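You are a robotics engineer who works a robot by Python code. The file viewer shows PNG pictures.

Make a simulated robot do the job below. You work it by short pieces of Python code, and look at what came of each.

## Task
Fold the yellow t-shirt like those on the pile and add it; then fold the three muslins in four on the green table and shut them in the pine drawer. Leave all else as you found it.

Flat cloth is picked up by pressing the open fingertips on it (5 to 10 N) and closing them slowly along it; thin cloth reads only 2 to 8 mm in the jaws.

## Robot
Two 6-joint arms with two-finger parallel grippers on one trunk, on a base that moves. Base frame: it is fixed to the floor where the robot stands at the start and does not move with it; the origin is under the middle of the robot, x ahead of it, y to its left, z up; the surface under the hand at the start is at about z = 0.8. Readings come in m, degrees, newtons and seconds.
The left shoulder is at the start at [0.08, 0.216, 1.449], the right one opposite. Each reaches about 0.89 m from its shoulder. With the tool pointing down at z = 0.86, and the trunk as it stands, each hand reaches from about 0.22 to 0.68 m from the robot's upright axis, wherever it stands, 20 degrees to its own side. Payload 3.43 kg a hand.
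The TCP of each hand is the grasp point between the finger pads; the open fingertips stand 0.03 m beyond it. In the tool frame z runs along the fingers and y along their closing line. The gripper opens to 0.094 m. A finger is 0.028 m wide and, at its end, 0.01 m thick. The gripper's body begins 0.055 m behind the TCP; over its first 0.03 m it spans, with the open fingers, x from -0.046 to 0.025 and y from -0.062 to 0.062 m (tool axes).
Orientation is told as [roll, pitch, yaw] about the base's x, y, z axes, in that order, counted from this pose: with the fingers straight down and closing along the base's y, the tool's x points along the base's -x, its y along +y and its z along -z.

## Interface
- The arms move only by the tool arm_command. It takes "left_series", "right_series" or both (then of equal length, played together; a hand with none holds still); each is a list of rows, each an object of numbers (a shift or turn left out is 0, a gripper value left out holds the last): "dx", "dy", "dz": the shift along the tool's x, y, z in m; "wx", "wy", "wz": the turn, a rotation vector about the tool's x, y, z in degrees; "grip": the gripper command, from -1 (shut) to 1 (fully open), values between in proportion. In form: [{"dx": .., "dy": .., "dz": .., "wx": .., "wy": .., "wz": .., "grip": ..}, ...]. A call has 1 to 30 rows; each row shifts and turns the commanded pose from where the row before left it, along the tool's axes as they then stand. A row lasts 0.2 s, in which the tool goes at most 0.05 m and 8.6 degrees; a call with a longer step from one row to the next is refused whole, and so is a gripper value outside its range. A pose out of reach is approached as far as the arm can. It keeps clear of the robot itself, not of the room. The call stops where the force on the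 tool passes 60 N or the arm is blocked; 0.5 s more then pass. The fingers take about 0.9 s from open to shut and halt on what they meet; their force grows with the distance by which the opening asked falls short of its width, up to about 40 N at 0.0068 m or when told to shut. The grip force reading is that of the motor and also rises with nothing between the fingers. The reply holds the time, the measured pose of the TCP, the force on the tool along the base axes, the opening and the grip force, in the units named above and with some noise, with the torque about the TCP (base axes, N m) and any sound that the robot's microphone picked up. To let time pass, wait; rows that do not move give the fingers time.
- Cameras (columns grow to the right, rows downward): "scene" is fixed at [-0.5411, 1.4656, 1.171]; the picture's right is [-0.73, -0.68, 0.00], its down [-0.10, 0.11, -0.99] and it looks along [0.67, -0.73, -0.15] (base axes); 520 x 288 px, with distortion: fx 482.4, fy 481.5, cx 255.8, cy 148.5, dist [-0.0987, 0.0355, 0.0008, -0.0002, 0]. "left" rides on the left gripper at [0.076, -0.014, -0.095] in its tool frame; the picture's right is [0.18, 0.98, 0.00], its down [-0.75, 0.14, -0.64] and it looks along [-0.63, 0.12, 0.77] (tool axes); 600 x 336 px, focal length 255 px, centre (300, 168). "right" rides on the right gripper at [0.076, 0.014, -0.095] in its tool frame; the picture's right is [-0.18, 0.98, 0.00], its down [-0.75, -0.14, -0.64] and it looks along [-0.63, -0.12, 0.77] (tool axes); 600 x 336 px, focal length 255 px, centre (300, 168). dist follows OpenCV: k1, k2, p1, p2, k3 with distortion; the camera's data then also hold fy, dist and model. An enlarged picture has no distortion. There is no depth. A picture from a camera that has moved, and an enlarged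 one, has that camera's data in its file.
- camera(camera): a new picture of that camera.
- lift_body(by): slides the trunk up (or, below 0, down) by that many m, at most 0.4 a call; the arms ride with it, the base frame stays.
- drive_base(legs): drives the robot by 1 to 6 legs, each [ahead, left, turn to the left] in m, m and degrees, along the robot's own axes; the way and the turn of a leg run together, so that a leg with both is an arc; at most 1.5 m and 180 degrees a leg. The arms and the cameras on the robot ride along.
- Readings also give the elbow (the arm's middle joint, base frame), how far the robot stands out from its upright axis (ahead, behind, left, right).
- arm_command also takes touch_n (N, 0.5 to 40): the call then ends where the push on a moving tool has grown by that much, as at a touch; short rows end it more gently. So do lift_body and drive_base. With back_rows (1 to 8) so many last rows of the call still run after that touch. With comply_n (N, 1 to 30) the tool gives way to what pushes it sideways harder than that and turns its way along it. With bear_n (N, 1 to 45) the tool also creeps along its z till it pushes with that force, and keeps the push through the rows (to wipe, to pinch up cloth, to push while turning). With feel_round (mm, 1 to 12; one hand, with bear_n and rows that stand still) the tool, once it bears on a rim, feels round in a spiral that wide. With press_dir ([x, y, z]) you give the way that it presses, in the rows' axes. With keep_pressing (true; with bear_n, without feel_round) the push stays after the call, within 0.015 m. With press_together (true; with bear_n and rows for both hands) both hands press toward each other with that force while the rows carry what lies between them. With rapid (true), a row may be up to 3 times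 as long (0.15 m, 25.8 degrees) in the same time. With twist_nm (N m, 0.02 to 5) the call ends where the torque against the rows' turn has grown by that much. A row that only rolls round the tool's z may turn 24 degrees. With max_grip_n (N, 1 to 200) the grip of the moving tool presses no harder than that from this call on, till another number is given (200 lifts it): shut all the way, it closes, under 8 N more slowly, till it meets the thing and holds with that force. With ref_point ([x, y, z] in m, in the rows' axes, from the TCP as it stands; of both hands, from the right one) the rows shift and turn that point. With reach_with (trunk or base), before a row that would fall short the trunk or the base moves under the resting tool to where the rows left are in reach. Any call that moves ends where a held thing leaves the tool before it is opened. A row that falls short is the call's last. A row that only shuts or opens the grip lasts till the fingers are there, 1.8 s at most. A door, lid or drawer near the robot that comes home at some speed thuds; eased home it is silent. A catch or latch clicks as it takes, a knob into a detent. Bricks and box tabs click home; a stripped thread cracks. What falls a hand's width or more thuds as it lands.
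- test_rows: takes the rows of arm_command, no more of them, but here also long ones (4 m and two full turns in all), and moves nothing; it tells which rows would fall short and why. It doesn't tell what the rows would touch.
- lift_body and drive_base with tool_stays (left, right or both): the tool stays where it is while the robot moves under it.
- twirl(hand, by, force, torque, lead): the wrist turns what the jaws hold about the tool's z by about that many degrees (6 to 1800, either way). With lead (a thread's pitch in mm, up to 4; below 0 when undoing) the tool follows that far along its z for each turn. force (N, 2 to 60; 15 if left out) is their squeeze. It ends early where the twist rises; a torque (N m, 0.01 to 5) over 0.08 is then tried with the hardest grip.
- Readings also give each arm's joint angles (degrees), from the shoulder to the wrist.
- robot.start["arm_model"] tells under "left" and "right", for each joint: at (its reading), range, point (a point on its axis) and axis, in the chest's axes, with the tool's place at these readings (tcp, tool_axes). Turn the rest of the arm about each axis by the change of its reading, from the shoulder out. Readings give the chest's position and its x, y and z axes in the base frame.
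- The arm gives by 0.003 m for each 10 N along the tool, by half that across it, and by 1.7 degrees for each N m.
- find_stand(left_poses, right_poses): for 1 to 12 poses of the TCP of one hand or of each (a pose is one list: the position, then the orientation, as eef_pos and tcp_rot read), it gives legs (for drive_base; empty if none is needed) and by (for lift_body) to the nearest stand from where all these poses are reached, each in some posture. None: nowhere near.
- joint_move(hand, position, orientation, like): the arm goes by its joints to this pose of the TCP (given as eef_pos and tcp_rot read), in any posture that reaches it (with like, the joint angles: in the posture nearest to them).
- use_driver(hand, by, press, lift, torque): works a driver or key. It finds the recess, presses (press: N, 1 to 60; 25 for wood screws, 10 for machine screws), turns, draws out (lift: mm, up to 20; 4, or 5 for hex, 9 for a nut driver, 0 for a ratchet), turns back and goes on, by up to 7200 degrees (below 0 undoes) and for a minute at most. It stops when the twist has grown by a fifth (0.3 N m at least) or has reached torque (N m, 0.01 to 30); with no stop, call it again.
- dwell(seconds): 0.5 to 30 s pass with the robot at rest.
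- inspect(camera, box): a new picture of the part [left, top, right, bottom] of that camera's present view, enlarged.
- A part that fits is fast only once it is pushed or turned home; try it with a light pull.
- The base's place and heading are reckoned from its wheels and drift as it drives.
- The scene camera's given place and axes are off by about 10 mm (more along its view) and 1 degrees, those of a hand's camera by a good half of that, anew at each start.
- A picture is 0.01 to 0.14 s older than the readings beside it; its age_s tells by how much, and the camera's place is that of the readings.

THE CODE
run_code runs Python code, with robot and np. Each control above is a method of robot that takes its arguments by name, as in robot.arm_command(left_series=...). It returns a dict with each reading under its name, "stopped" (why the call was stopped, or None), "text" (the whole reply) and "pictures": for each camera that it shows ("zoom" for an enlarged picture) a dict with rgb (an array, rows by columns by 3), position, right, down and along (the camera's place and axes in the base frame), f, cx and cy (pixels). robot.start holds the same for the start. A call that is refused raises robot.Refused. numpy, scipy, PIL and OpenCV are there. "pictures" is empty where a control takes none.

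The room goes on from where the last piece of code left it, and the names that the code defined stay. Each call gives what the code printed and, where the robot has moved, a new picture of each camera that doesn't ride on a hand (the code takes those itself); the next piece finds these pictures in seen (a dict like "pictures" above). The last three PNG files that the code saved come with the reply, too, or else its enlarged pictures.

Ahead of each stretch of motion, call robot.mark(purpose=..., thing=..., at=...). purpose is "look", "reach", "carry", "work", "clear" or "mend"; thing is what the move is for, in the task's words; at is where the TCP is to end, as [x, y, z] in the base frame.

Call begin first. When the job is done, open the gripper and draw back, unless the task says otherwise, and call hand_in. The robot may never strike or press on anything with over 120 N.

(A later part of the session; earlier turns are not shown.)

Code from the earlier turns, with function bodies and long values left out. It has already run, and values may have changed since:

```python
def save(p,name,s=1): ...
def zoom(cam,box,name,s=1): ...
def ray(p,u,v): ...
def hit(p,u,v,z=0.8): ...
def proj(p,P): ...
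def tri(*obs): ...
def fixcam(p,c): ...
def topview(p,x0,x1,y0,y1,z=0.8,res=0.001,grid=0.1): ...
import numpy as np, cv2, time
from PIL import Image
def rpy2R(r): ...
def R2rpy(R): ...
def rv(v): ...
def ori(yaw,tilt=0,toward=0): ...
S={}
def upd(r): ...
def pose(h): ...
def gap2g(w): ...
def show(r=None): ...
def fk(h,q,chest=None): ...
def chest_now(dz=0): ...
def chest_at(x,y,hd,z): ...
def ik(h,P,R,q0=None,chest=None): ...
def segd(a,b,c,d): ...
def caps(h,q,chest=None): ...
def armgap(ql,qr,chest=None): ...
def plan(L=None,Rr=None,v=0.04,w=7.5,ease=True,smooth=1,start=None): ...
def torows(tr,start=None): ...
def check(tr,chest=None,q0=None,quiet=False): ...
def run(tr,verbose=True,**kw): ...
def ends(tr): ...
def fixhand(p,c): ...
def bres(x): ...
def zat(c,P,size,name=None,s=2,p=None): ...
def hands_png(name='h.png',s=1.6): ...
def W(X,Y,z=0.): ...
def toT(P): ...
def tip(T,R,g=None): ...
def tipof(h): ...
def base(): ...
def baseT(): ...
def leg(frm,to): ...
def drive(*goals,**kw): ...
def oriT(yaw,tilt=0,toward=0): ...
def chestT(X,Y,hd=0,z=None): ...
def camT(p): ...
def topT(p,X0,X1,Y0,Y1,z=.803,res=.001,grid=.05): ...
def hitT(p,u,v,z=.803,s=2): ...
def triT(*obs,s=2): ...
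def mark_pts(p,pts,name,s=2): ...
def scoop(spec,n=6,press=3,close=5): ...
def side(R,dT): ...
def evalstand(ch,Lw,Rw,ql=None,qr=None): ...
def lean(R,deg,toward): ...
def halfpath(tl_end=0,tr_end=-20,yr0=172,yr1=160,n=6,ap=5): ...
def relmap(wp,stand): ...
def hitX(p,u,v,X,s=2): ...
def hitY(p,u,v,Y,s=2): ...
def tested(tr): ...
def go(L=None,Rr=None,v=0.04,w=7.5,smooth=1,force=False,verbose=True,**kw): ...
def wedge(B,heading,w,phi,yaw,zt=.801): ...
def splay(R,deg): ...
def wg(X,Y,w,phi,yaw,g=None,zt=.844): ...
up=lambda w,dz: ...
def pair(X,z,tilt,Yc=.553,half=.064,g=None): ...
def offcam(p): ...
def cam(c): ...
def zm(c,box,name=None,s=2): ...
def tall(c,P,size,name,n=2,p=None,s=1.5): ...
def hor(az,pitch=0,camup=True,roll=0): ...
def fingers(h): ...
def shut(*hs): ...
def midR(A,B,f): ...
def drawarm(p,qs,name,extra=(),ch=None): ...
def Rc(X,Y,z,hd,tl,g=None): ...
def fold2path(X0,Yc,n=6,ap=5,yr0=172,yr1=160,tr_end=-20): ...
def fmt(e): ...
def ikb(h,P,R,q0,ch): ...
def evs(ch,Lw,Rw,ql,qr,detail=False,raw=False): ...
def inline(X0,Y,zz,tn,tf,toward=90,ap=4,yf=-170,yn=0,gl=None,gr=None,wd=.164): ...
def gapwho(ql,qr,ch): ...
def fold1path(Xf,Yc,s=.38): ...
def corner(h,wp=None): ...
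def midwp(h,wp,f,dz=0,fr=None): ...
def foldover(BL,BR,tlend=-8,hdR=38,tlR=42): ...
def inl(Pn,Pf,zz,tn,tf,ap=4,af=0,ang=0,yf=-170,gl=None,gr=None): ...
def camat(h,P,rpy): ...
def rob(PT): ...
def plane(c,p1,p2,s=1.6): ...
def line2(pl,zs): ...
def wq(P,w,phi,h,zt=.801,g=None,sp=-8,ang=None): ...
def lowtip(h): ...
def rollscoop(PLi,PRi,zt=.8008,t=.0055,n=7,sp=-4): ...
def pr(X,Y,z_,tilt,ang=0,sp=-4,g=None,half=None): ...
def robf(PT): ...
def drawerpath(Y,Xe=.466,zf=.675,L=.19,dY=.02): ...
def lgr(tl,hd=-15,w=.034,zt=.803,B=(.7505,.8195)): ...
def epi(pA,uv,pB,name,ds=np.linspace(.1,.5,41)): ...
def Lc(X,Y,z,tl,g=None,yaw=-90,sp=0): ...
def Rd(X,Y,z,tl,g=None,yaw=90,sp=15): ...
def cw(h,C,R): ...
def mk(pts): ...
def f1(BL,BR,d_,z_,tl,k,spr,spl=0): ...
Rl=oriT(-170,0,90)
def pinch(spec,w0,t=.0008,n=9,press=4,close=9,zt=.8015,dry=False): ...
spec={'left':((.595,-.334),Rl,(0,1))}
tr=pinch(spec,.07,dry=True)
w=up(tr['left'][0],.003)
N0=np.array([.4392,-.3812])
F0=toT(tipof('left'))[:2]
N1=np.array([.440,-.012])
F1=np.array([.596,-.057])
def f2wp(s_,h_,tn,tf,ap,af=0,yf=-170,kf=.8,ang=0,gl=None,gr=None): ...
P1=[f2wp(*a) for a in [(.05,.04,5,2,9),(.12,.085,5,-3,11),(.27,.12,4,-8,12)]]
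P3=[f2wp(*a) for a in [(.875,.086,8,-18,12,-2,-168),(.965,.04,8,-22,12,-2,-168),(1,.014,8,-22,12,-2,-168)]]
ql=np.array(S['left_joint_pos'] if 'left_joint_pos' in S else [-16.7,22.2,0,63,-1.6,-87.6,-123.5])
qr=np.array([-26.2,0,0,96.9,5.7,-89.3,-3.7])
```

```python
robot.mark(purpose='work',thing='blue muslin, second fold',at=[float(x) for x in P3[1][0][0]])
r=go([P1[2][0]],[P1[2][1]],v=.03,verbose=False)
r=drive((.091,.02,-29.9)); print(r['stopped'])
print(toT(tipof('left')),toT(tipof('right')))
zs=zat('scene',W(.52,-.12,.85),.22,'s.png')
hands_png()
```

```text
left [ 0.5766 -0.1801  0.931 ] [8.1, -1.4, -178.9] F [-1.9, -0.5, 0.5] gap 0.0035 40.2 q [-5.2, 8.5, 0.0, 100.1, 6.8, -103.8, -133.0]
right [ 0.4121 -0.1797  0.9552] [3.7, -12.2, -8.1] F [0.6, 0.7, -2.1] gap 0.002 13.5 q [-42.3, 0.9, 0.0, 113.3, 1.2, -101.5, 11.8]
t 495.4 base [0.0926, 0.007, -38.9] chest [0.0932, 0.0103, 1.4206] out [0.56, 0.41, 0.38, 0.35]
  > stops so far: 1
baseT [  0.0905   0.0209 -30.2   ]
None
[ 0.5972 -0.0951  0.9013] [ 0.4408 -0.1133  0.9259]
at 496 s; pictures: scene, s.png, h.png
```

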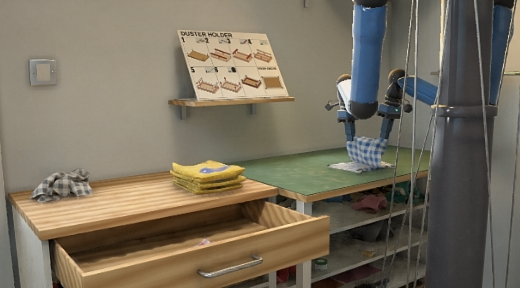

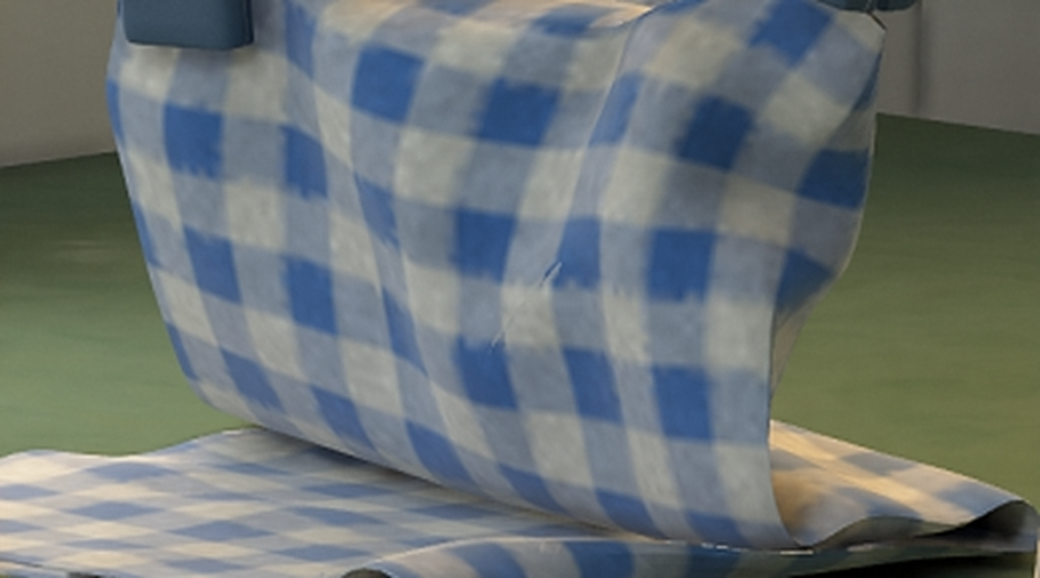

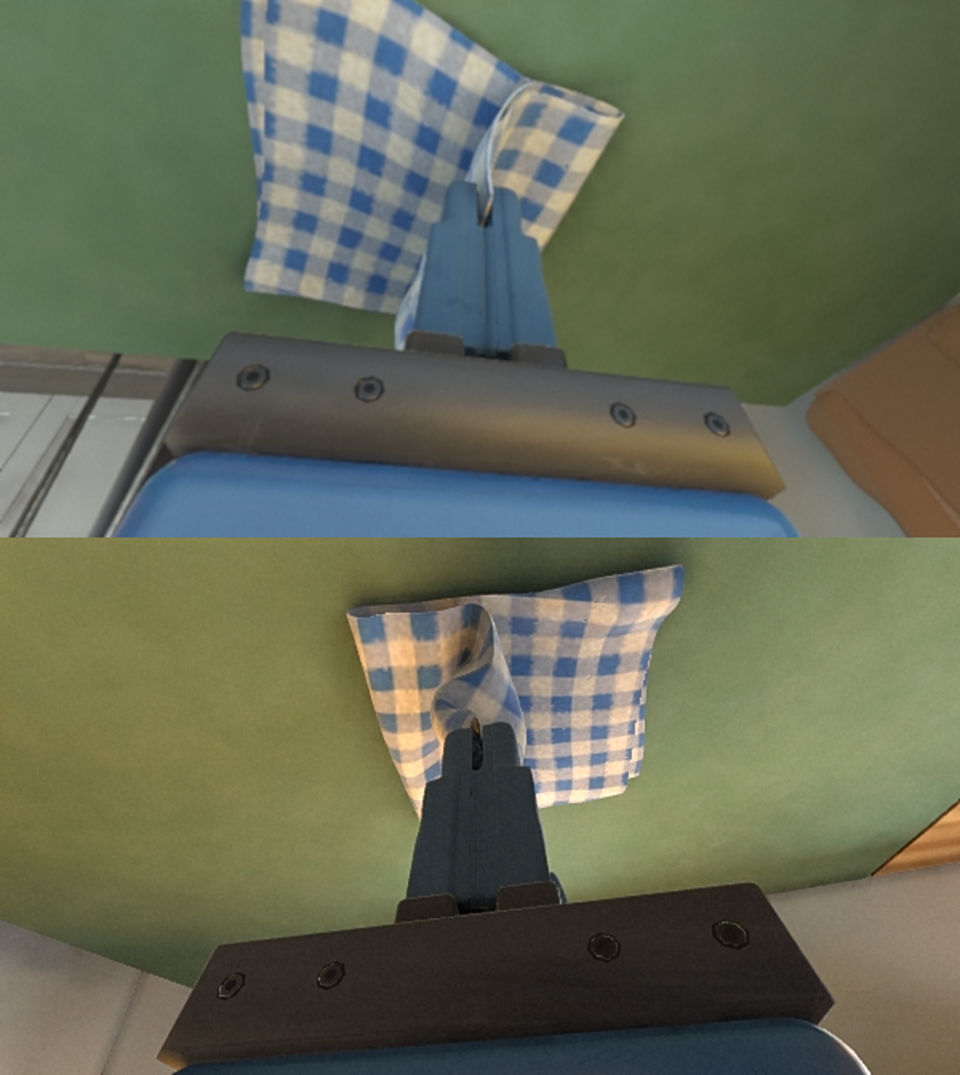

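```python
pl=cam('left');pr_=cam('right')
a=topT(pl,.38,.68,-.26,.06,z=.805,res=.0005,grid=.02); b=topT(pr_,.38,.68,-.26,.06,z=.805,res=.0005,grid=.02)
Image.fromarray(np.hstack([a,b])).save('t.png')
```

```text
at 496 s; pictures: t.png
```

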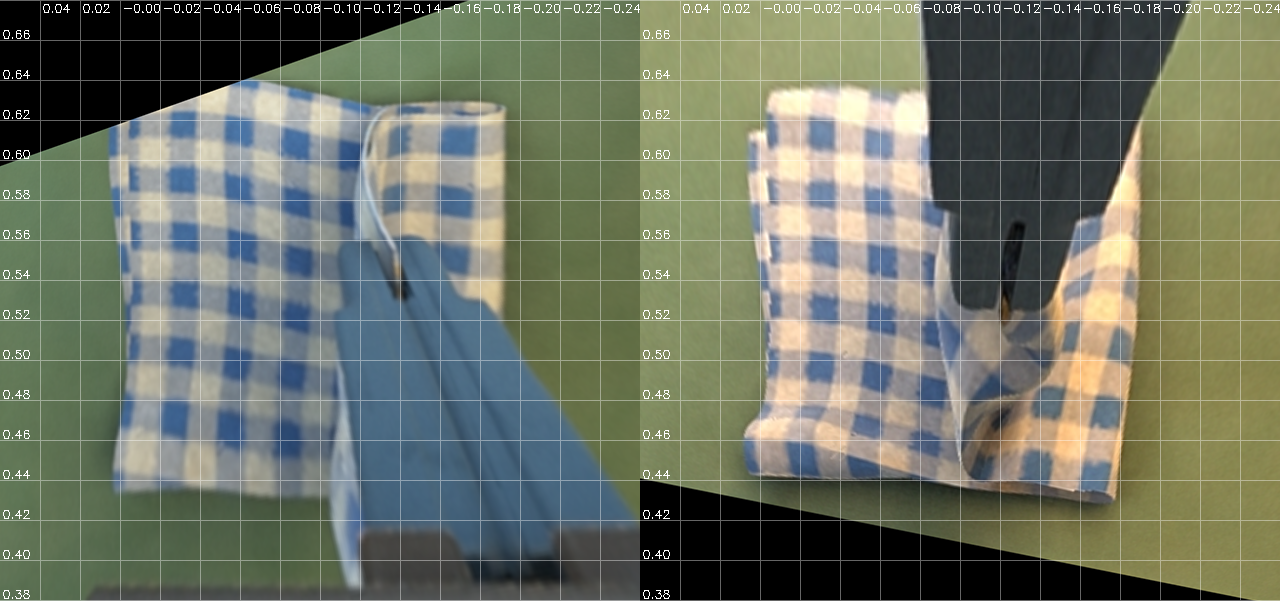

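```python
N1=np.array([.451,-.008]);F1=np.array([.607,-.055])
P3=[f2wp(*a) for a in [(.875,.086,8,-16,12,-2,-168),(.965,.04,8,-21,12,-2,-168),(1,.014,8,-22,12,-2,-168)]]
robot.mark(purpose='work',thing='blue muslin, second fold',at=[float(x) for x in P3[-1][0][0]])
r=go([p[0] for p in P3],[p[1] for p in P3],v=.02)
print(toT(tipof('left')),toT(tipof('right')))
zs=zat('scene',W(.52,-.07,.83),.16,'s.png')
hands_png()
```

```text
left rows 9 bad [] err [0. 0.] qmin [  -4.    3.    0.   89.    9. -102. -146.] qmax [   8.    8.    0.   99.   21.  -86. -134.] step 3.0 lowest link 0.905
right rows 9 bad [] err [0. 0.] qmin [-55.   1.   0.  89.   2. -99.  14.] qmax [-44.   5.   0. 111.   4. -80.  24.] step 4.0 lowest link 0.914
arm gap 0.041 at 2
left [ 0.5938 -0.1369  0.8453] [20.7, -6.3, -177.5] F [-3.1, 1.0, 2.2] gap 0.0031 40.1 q [8.1, 2.8, 0.0, 89.4, 20.7, -86.0, -146.2]
right [ 0.4375 -0.0807  0.8485] [8.0, -11.9, -8.8] F [1.0, -0.5, 0.8] gap 0.002 13.8 q [-54.9, 4.9, 0.0, 89.0, 2.3, -79.8, 24.1]
t 498.0 base [0.0925, 0.0067, -38.9] chest [0.0926, 0.0078, 1.4206] out [0.54, 0.41, 0.38, 0.35]
  > left joints allow a turn about the tool's z of: [20.0, -310.0]
  > right joints allow a turn about the tool's z of: [140.0, -190.0]
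  > stops so far: 1
wall 15.0
[ 0.6067 -0.0565  0.8174] [ 0.4508 -0.0094  0.8194]
at 498 s; pictures: scene, s.png, h.png
```

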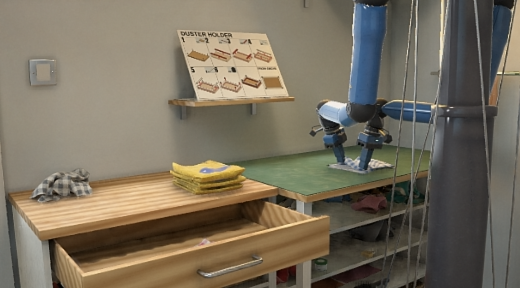

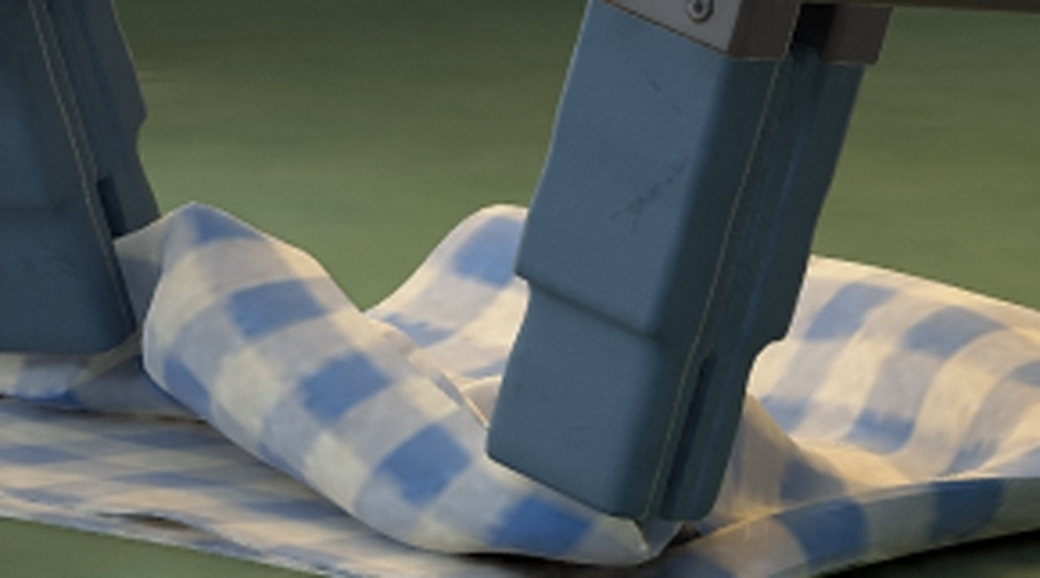

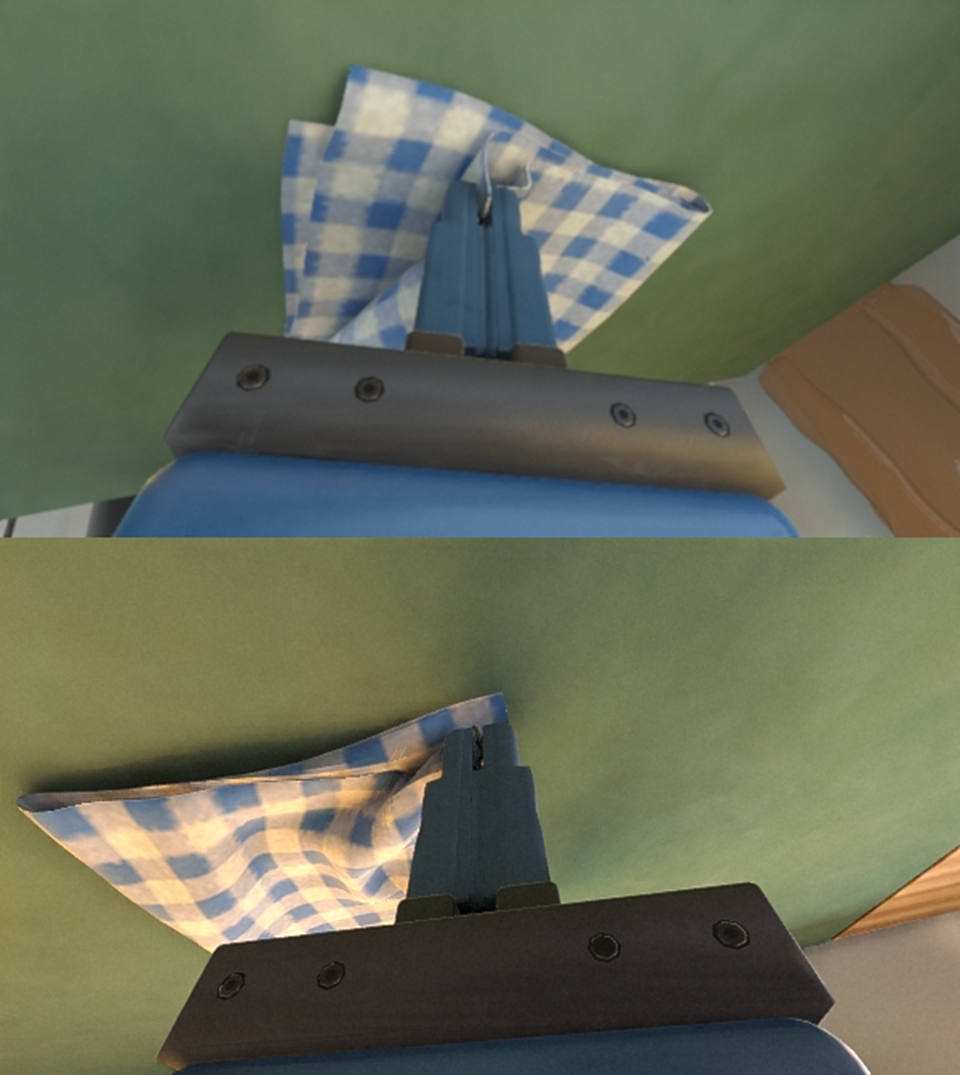

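```python
def LF(Y,z,tf,g): return inl(N1,(.607,Y),z,8,tf,ap=12,af=-2,yf=-170,gl=g)[0]
def RN(X,Y,z,g,tn=8): return inl((X,Y),F1,z,tn,0,ap=12,gr=g)[1]
Lw=[LF(-.053,.819,-42,-1.),LF(-.052,.821,-42,gap2g(.015)),LF(-.05,.821,-42,gap2g(.015)),LF(-.02,.822,-42,gap2g(.015)),LF(.005,.828,-38,gap2g(.015)),LF(.02,.87,-22,gap2g(.03))]
Rw=[RN(.451,-.008,.818,-1.),RN(.451,-.008,.818,gap2g(.02)),RN(.451,-.007,.818,gap2g(.02)),RN(.45,-.004,.826,gap2g(.02)),RN(.447,-.006,.85,gap2g(.025)),RN(.44,-.03,.885,gap2g(.04))]
ql=np.array(S['left_joint angles']);qr=np.array(S['right_joint angles'])
print(evs(chestT(*baseT()),Lw,Rw,ql,qr,detail=True))
```

```text
[[   0.       0.       0.068   20.       0.      85.      42.     -81.    -164.     -55.       5.      88.       2.     -79.      24.   ]
 [   0.       0.       0.069   20.       0.      85.      42.     -81.    -164.     -55.       5.      88.       2.     -79.      24.   ]
 [   0.       0.       0.069   20.      -0.      85.      42.     -81.    -165.     -55.       5.      88.       2.     -79.      24.   ]
 [   0.       0.       0.076   25.      -1.      86.      42.     -85.    -168.     -56.       5.      90.       2.     -81.      25.   ]
 [   0.       0.       0.076   27.      -1.      90.      38.     -89.    -167.     -56.       5.      95.       2.     -85.      25.   ]
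 [   0.       0.       0.079   21.      -1.     103.      22.     -99.    -156.     -53.       3.     103.       3.     -92.      22.   ]]
e[0. 0.] gap0.068@0 elb[85. 88.] wr[-99. -92.] roll[168.  25.]
at 498 s; pictures: none, as the robot has not moved
```

```python
robot.mark(purpose='clear',thing='blue muslin',at=[float(x) for x in Lw[-1][0]])
r=go(Lw[:1],Rw[:1],v=.02,verbose=False)
r=go(Lw[1:3],Rw[1:3],v=.002,verbose=False)
print(S['left_finger_gap'],S['right_finger_gap'])
r=go(Lw[3:],Rw[3:],v=.015)
zs=zat('scene',W(.52,-.07,.83),.16,'s.png')
hands_png()
```

```text
0.0152 0.0199
left rows 8 bad [] err [0. 0.] qmin [  20.   -1.    0.   86.   22.  -99. -167.] qmax [  26.   -0.    0.  102.   42.  -83. -156.] step 5.0 lowest link 0.883
right rows 8 bad [] err [0. 0.] qmin [-56.   3.   0.  89.   2. -92.  22.] qmax [-53.   5.   0. 104.   3. -80.  25.] step 3.0 lowest link 0.915
arm gap 0.073 at 0
left [ 0.6058 -0.0609  0.8976] [21.6, -5.9, -179.4] F [-1.6, -0.1, 0.5] gap 0.0293 0.0 q [20.3, -0.4, 0.0, 102.3, 22.6, -99.3, -155.7]
right [ 0.4223 -0.0988  0.9144] [8.0, -12.6, -8.8] F [0.4, 1.5, -1.6] gap 0.0386 0.1 q [-53.0, 2.0, 0.0, 104.1, 2.4, -91.5, 22.6]
t 502.5 base [0.0925, 0.0067, -38.9] chest [0.0927, 0.0079, 1.4206] out [0.5, 0.41, 0.4, 0.35]
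  > left joints allow a turn about the tool's z of: [10.0, -320.0]
  > right joints allow a turn about the tool's z of: [150.0, -190.0]
  > stops so far: 1
wall 6.7
at 503 s; pictures: scene, s.png, h.png
```

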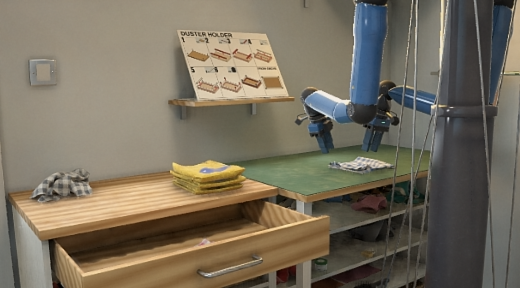

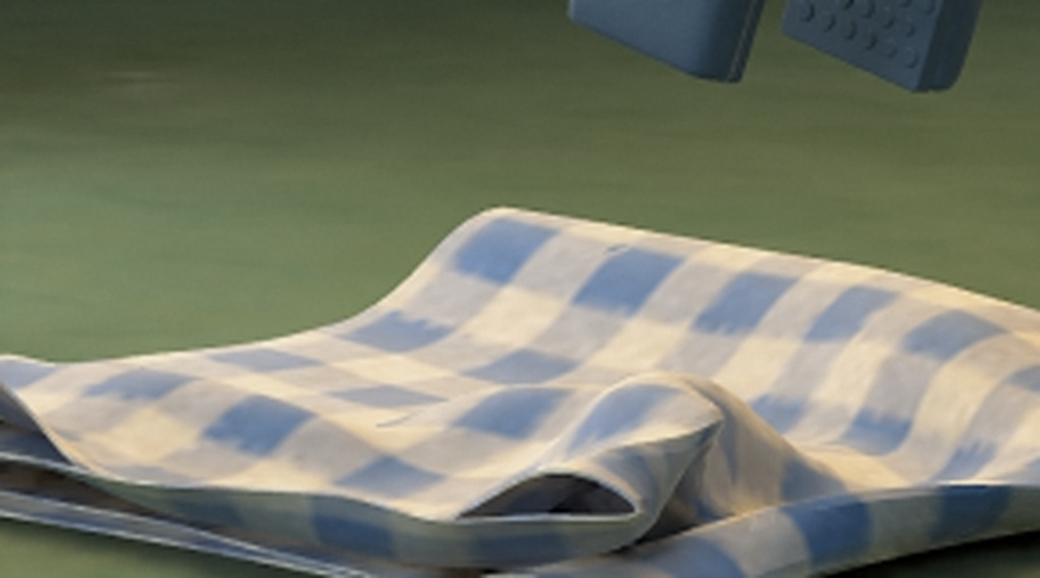

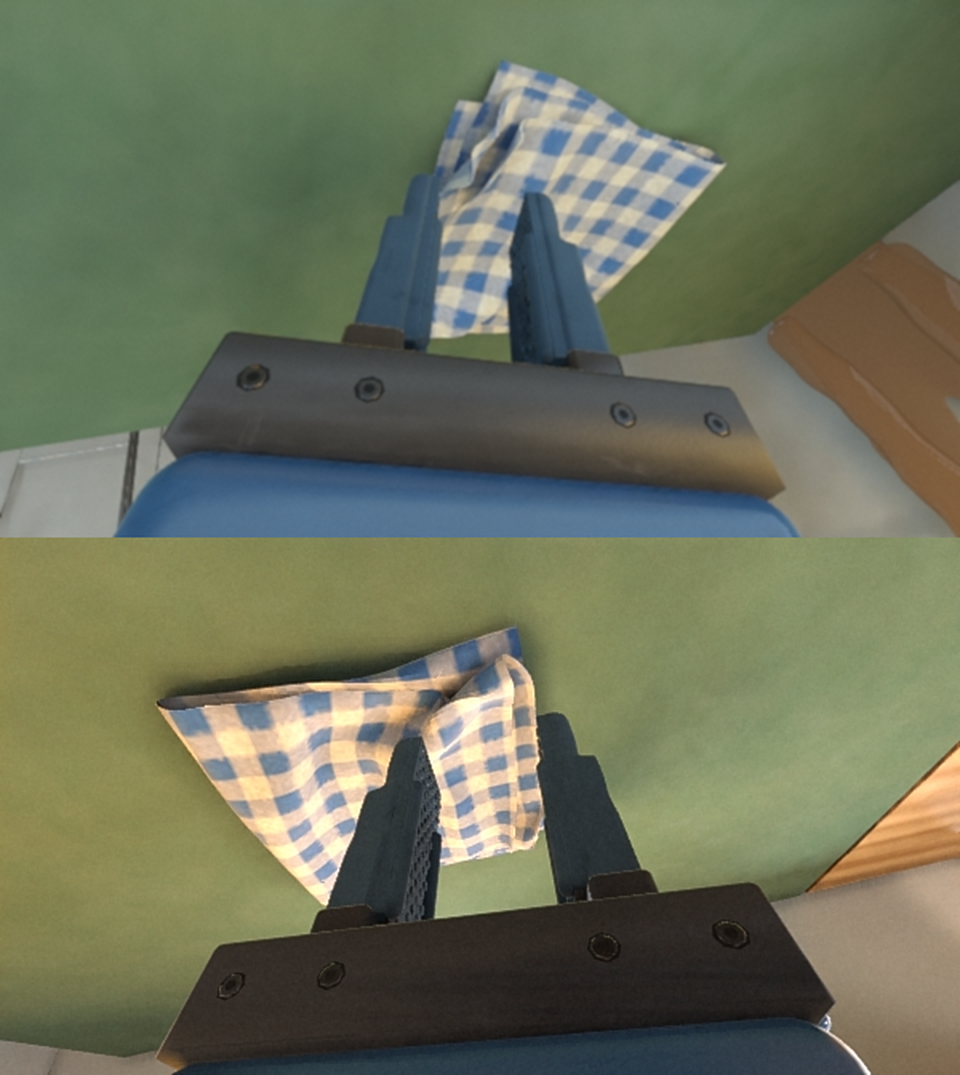

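```python
pl=cam('left');pr_=cam('right')
zl=zat('left',W(.56,-.05,.81),.16,'zl.png'); zr=zat('right',W(.52,-.04,.81),.16,'zr.png')
a=topT(pl,.38,.68,-.26,.06,z=.808,res=.0005,grid=.02); b=topT(pr_,.38,.68,-.26,.06,z=.808,res=.0005,grid=.02)
Image.fromarray(np.hstack([a,b])).save('t.png')
```

```text
at 503 s; pictures: zl.png, zr.png, t.png
```

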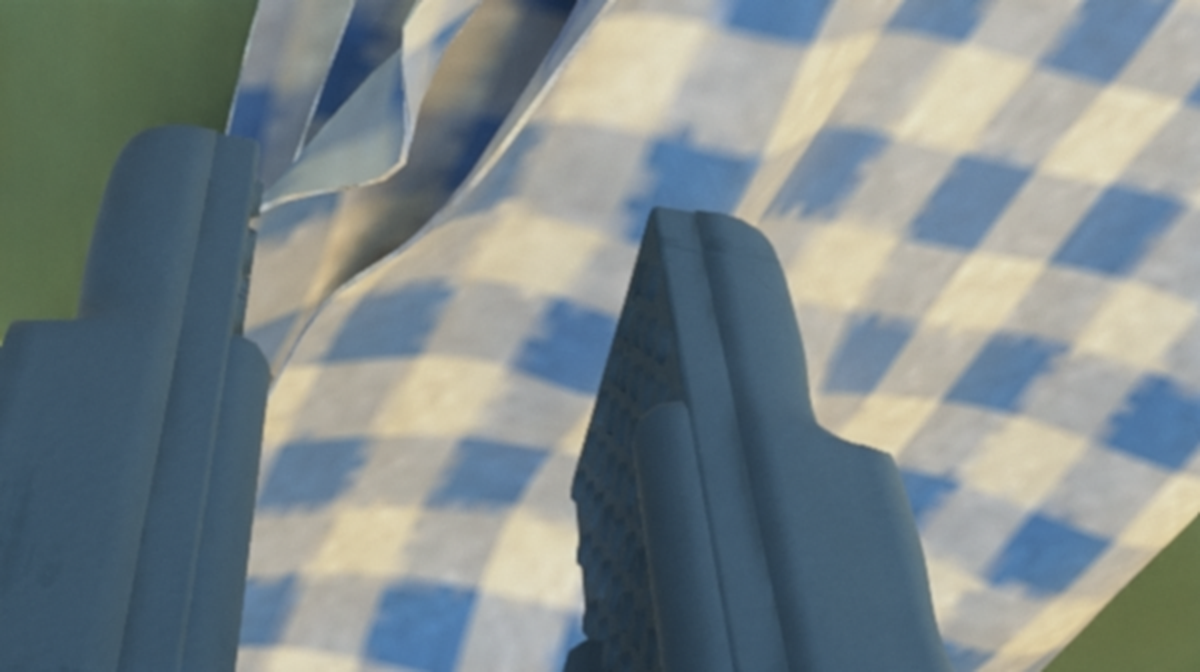

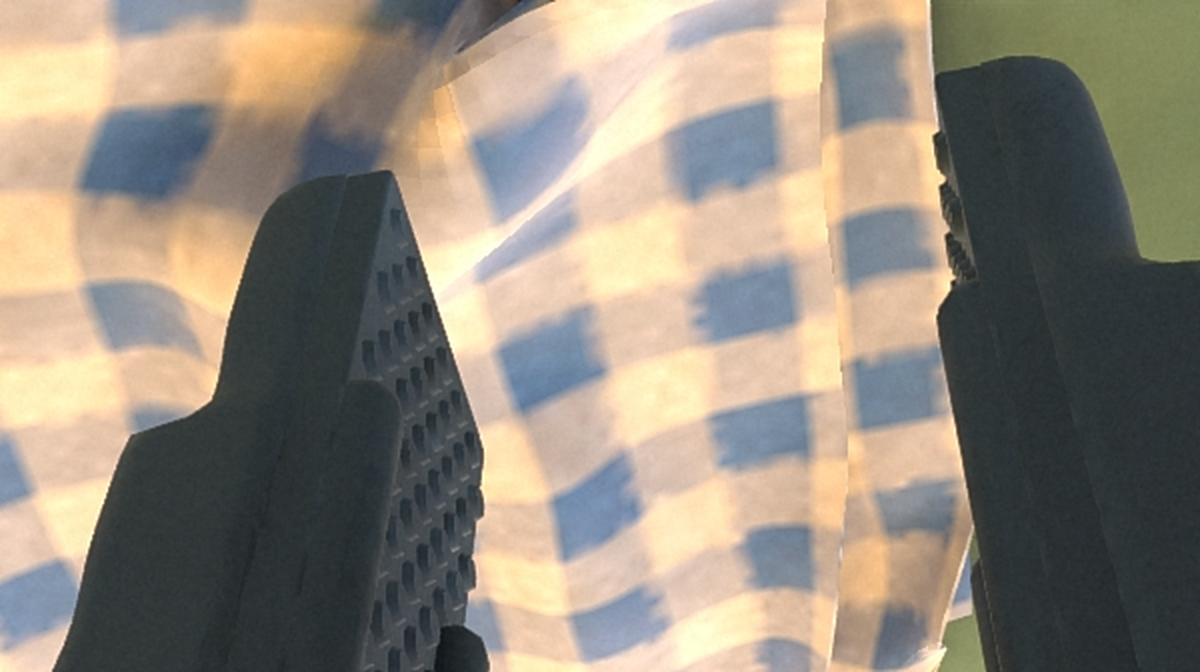

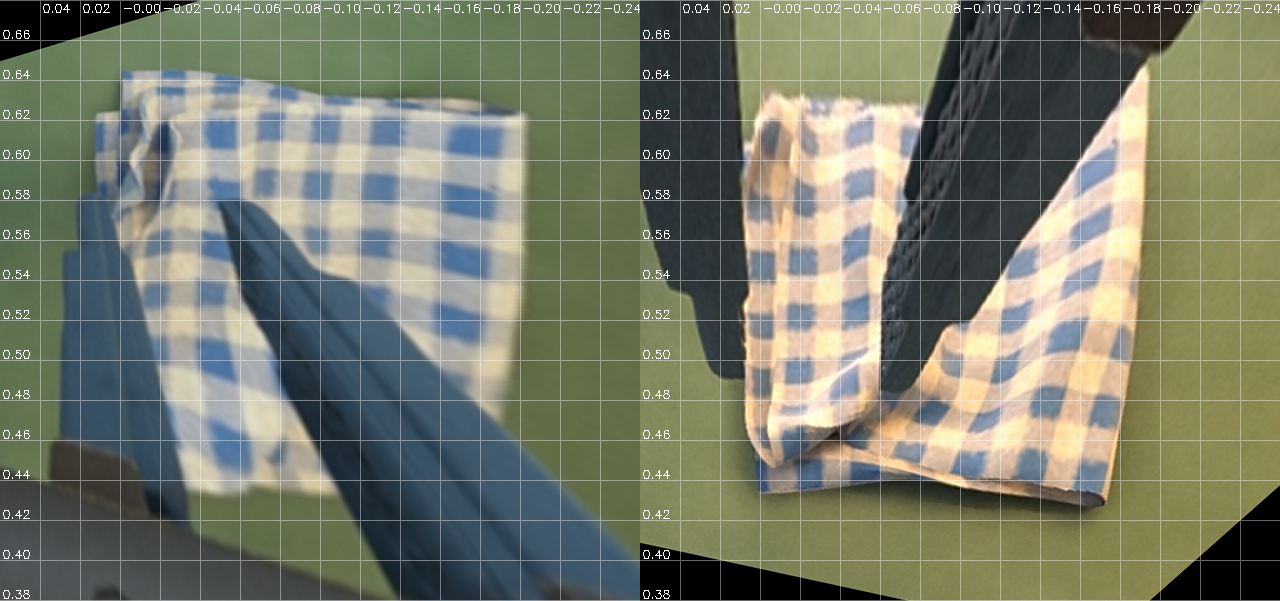

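```python
zs=zat('scene',W(.54,-.06,.81),.19,'s.png')
zs2=zat('scene',W(.58,-.02,.81),.09,'s2.png')
```

```text
at 503 s; pictures: s.png, s2.png
```

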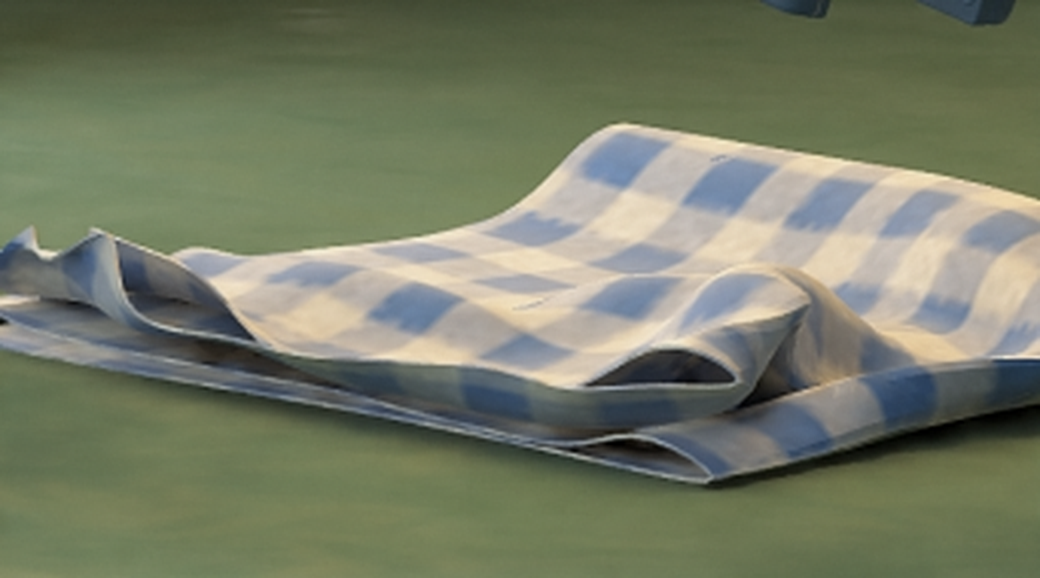

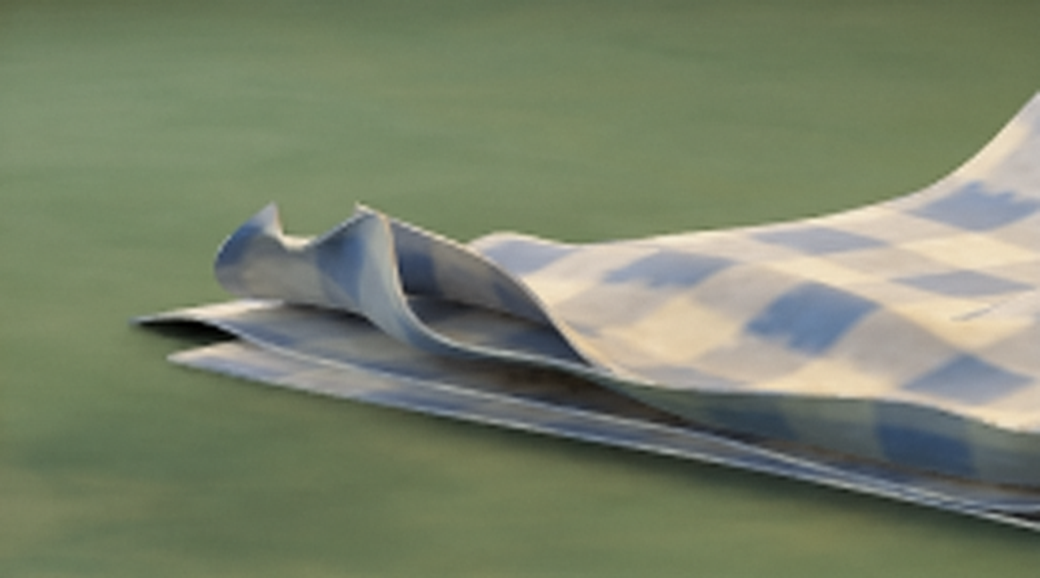

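```python
ANG=-2.;PLi=(.479,-.023);PRi=(.472,-.151)
phi0=np.degrees(np.arcsin(.003/.0655))
lw=wq(PLi,.058,phi0,'left',.8008,sp=-4); rw=wq(PRi,.058,phi0,'right',.8008,sp=-4)
l0=pose('left');r0=pose('right')
lm=tip(W(.53,.02,.885),midR(l0[1],lw[1],.5),gap2g(.05)); rm=tip(W(.44,-.125,.885),midR(r0[1],rw[1],.6),gap2g(.05))
Lw=[lm,up(lw,.055)];Rw=[rm,up(rw,.055)]
ql=np.array(S['left_joint angles']);qr=np.array(S['right_joint angles'])
print(evs(chestT(*baseT()),Lw+[lw],Rw+[rw],ql,qr,detail=True))
tr=plan(Lw,Rw,.04,7.5); check(tr); print(tested(tr))
```

```text
[[   0.       0.       0.106   10.     -14.     120.      12.     -98.    -108.     -38.       3.     104.       7.    -100.     -44.   ]
 [   0.       0.       0.047  -15.     -18.     119.       1.     -97.     -47.     -36.       4.      98.       4.     -99.     -81.   ]
 [   0.       0.       0.047  -15.     -18.     110.       1.     -87.     -47.     -36.       4.      88.       4.     -89.     -82.   ]]
e[0. 0.] gap0.047@2 elb[110.  88.] wr[ -98. -100.] roll[108.  82.]
left rows 14 bad [] err [0. 0.] qmin [ -15.  -18.    0.  105.    1.  -99. -149.] qmax [ 19.  -2.   0. 121.  21. -96. -47.] step 11.0 lowest link 0.956
right rows 14 bad [] err [0. 0.] qmin [ -51.    2.    0.   98.    4. -100.  -82.] qmax [-36.   4.   0. 105.   7. -92.  13.] step 9.0 lowest link 0.956
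arm gap 0.047 at 13
every row is in reach
at 503 s; pictures: scene
```

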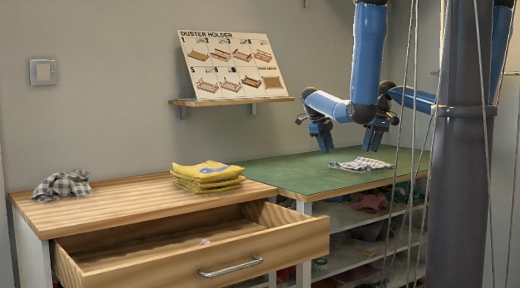

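```python
robot.mark(purpose='reach',thing='folded blue muslin',at=[float(x) for x in lw[0]])
r=go(Lw,Rw,verbose=False)
pl=cam('left');pr_=cam('right')
a=topT(pl,.38,.68,-.26,.06,z=.808,res=.0005,grid=.02); b=topT(pr_,.38,.68,-.26,.06,z=.808,res=.0005,grid=.02)
Image.fromarray(np.hstack([a,b])).save('t.png')
hands_png()
```

```text
at 506 s; pictures: scene, t.png, h.png
```

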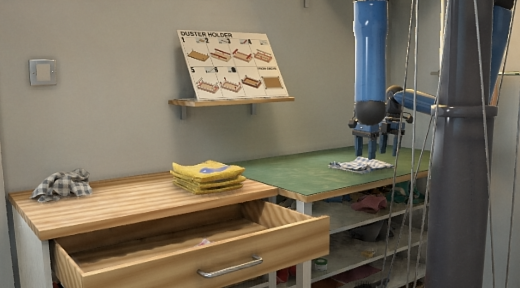

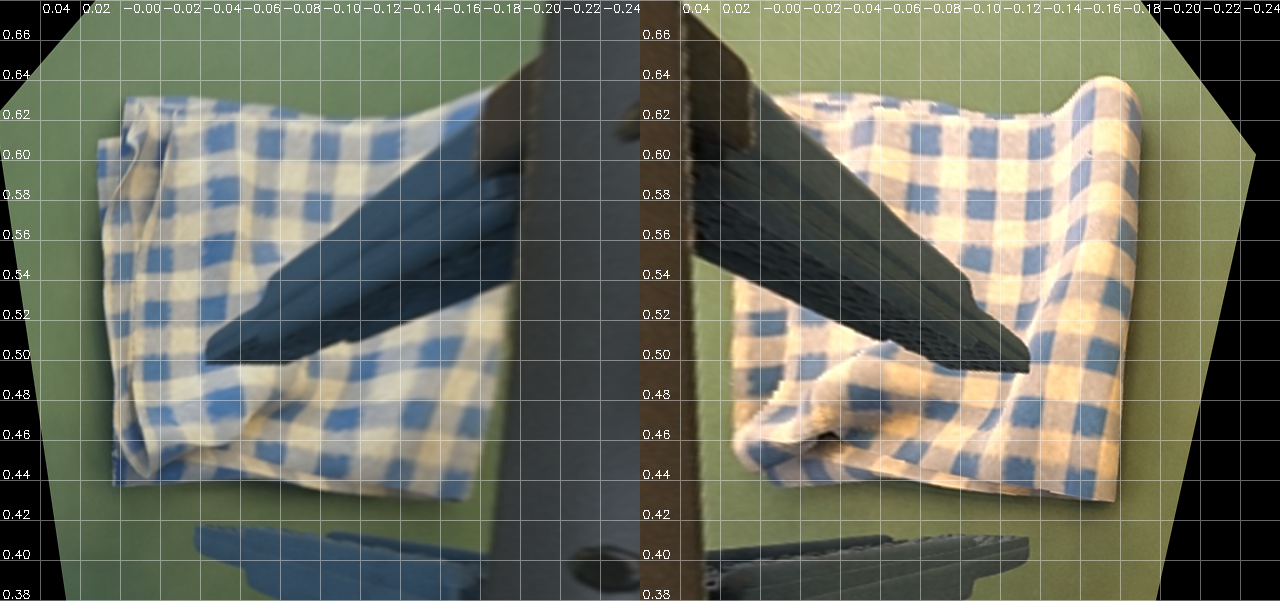

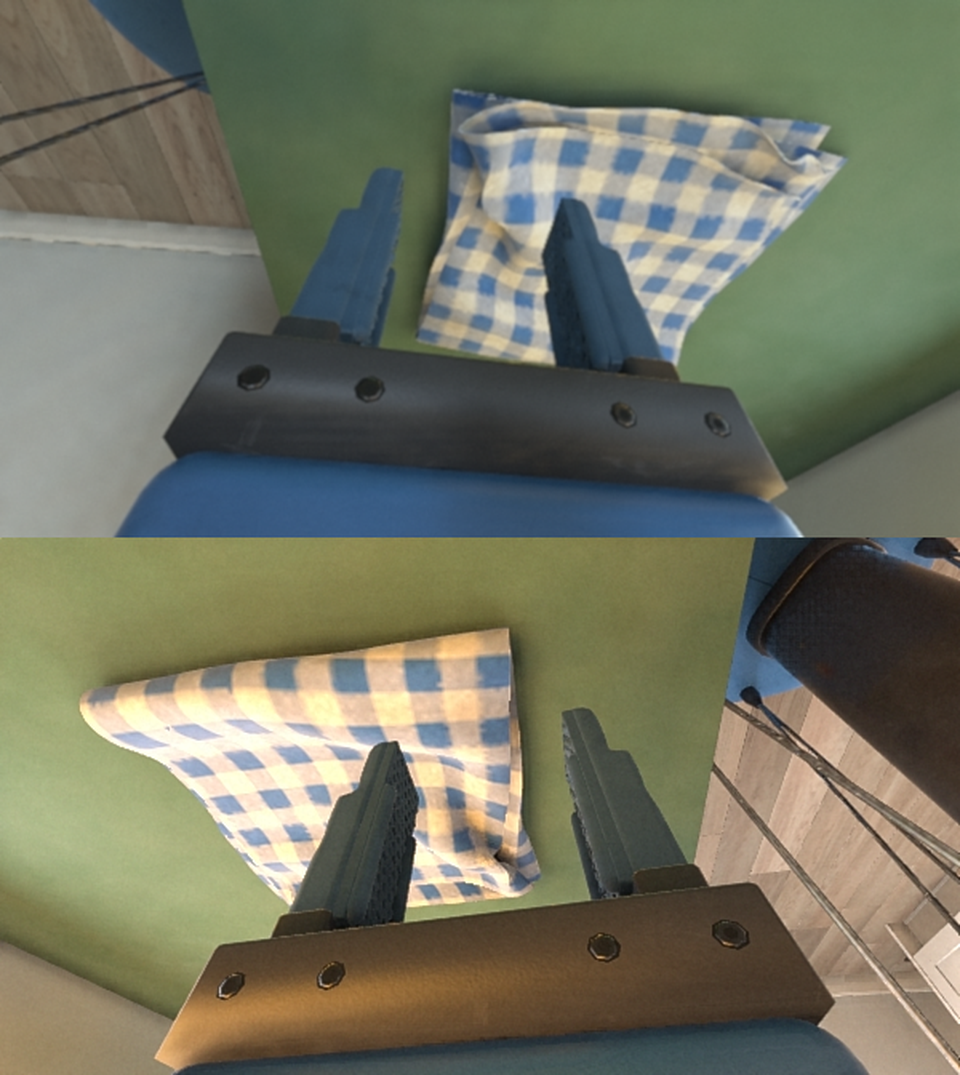

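```python
robot.mark(purpose='reach',thing='folded blue muslin',at=[float(x) for x in lw[0]])
r=go([up(lw,.003)],[up(rw,.003)],verbose=False,v=.03)
r=rollscoop(PLi,PRi,zt=.8008,t=.003,n=8)
zl=zat('left',tipof('left'),.09,'zl.png'); zr=zat('right',tipof('right'),.09,'zr.png')
hands_png()
```

```text
[ 2.6  2.6  2.6  3.   3.5  4.1  5.4  7.9 11.5 16.5 21.4 21.4]
left rows 12 bad [] err [0. 0.] qmin [-24. -22.   0. 109. -15. -87. -48.] qmax [-14. -17.   0. 110.   1. -72. -36.] step 5.0 lowest link 0.894
right rows 12 bad [] err [0. 0.] qmin [-37.  -3.   0.  87.   1. -89. -83.] qmax [-36.   5.   0.  94.   4. -69. -82.] step 6.0 lowest link 0.894
arm gap 0.047 at 0
left [ 0.4546 -0.0905  0.8342] [21.1, -3.6, -102.2] F [-4.8, 1.0, 8.1] gap 0.0023 26.6 q [-24.4, -22.2, 0.0, 110.4, -14.6, -72.7, -36.0]
right [ 0.4282 -0.2175  0.836 ] [-21.8, -3.8, 81.2] F [-1.1, 6.3, 10.2] gap 0.0031 40.4 q [-37.1, -3.6, 0.0, 94.6, 0.9, -69.0, -82.1]
t 510.2 base [0.0926, 0.0068, -38.9] chest [0.0904, 0.0096, 1.4207] out [0.44, 0.41, 0.38, 0.35]
  > left joints allow a turn about the tool's z of: [130.0, -200.0]
  > right joints allow a turn about the tool's z of: [250.0, -90.0]
  > stops so far: 1
wall 21.2
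at 510 s; pictures: scene, zl.png, zr.png, h.png
```

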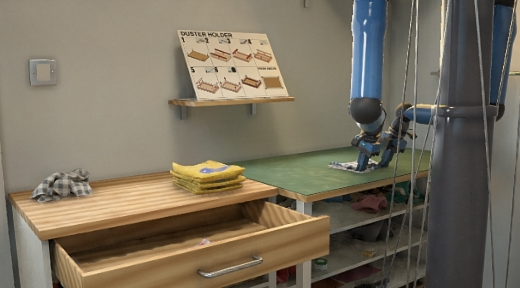

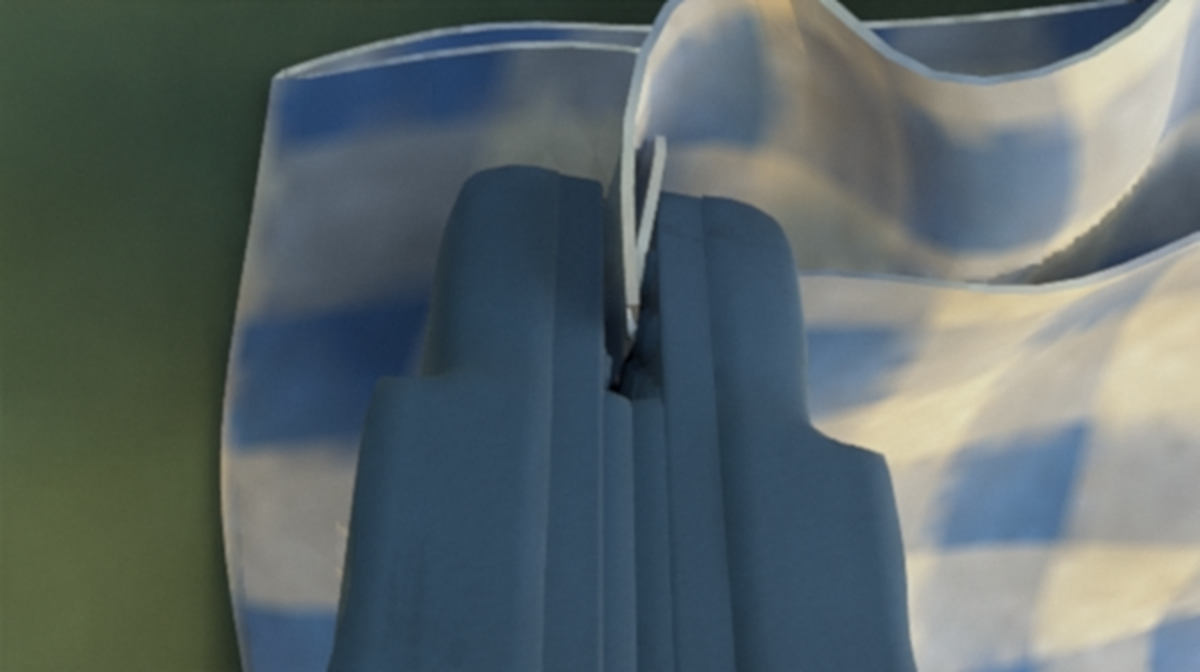

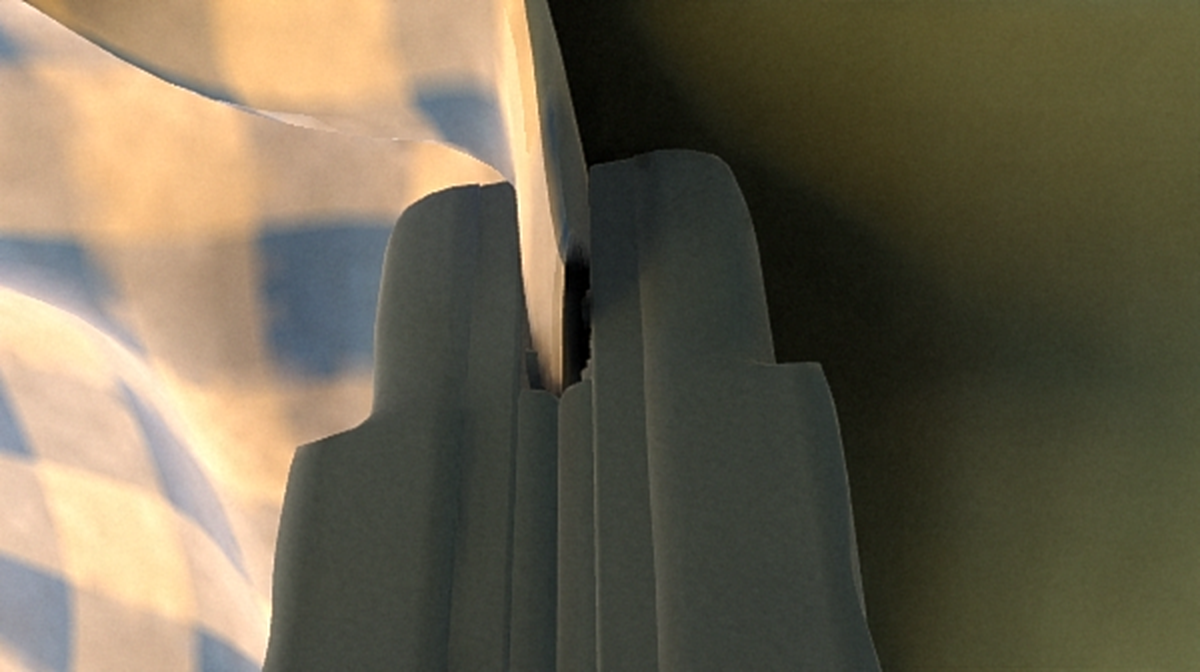

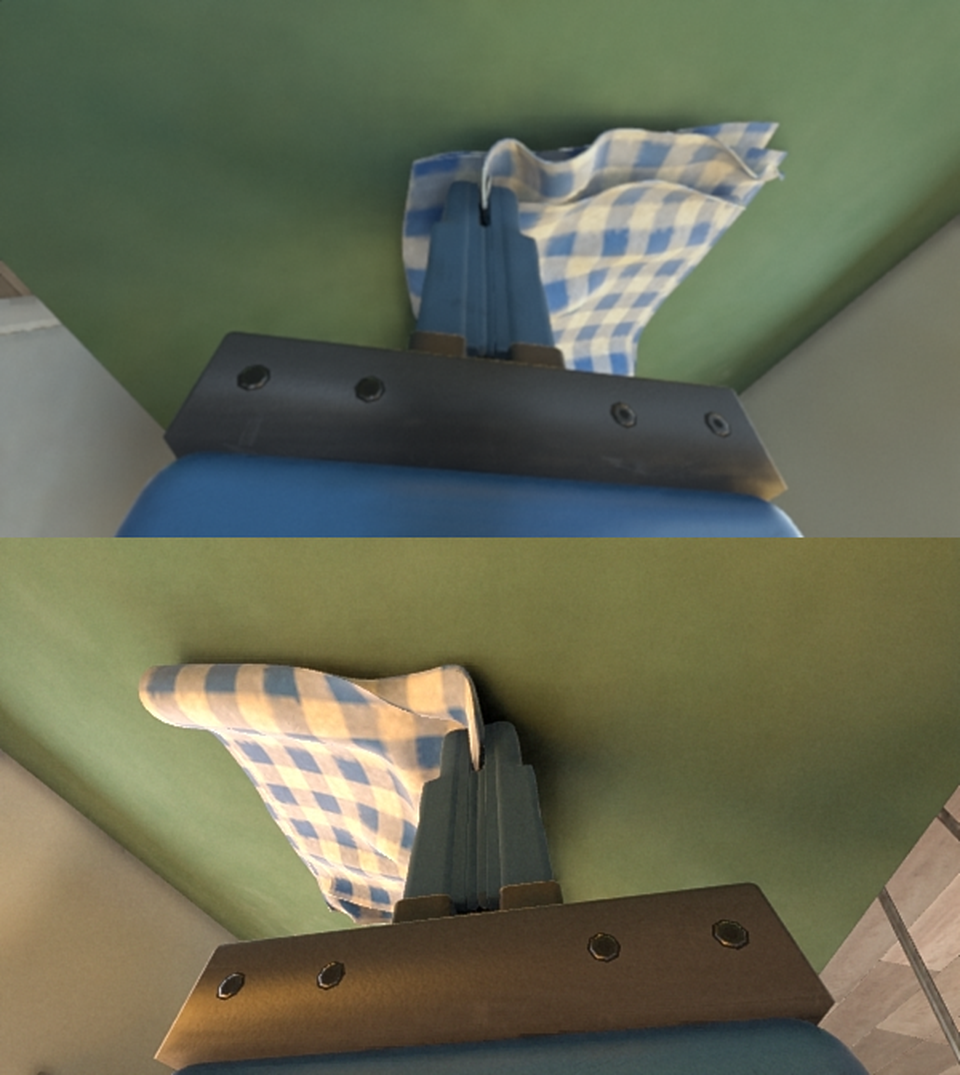

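```python
Rl=splay(oriT(-90+ANG,0,0),-4)
t0=toT(tipof('left')); print(t0, toT(tipof('right')))
a=tip(W(t0[0]-.008,t0[1],.812),splay(oriT(-90+ANG,14,ANG),-4),gap2g(.02))
b=tip(W(.470,-.024,.832),Rl,gap2g(.07))
robot.mark(purpose='mend',thing='folded blue muslin',at=[float(x) for x in b[0]])
go([a,b],verbose=False,v=.006)
print(S['left_finger_gap'],toT(tipof('left')))
p=cam('left'); im=topT(p,.40,.66,-.14,.04,z=.805,res=.0004,grid=.02); Image.fromarray(im).save('t.png')
zs=zat('scene',W(.52,-.06,.82),.17,'s.png')
hands_png()
```

```text
[ 0.4737 -0.0231  0.8063] [ 0.4673 -0.1484  0.8082]
0.0702 [ 0.472  -0.0241  0.8285]
at 513 s; pictures: scene, t.png, s.png, h.png
```

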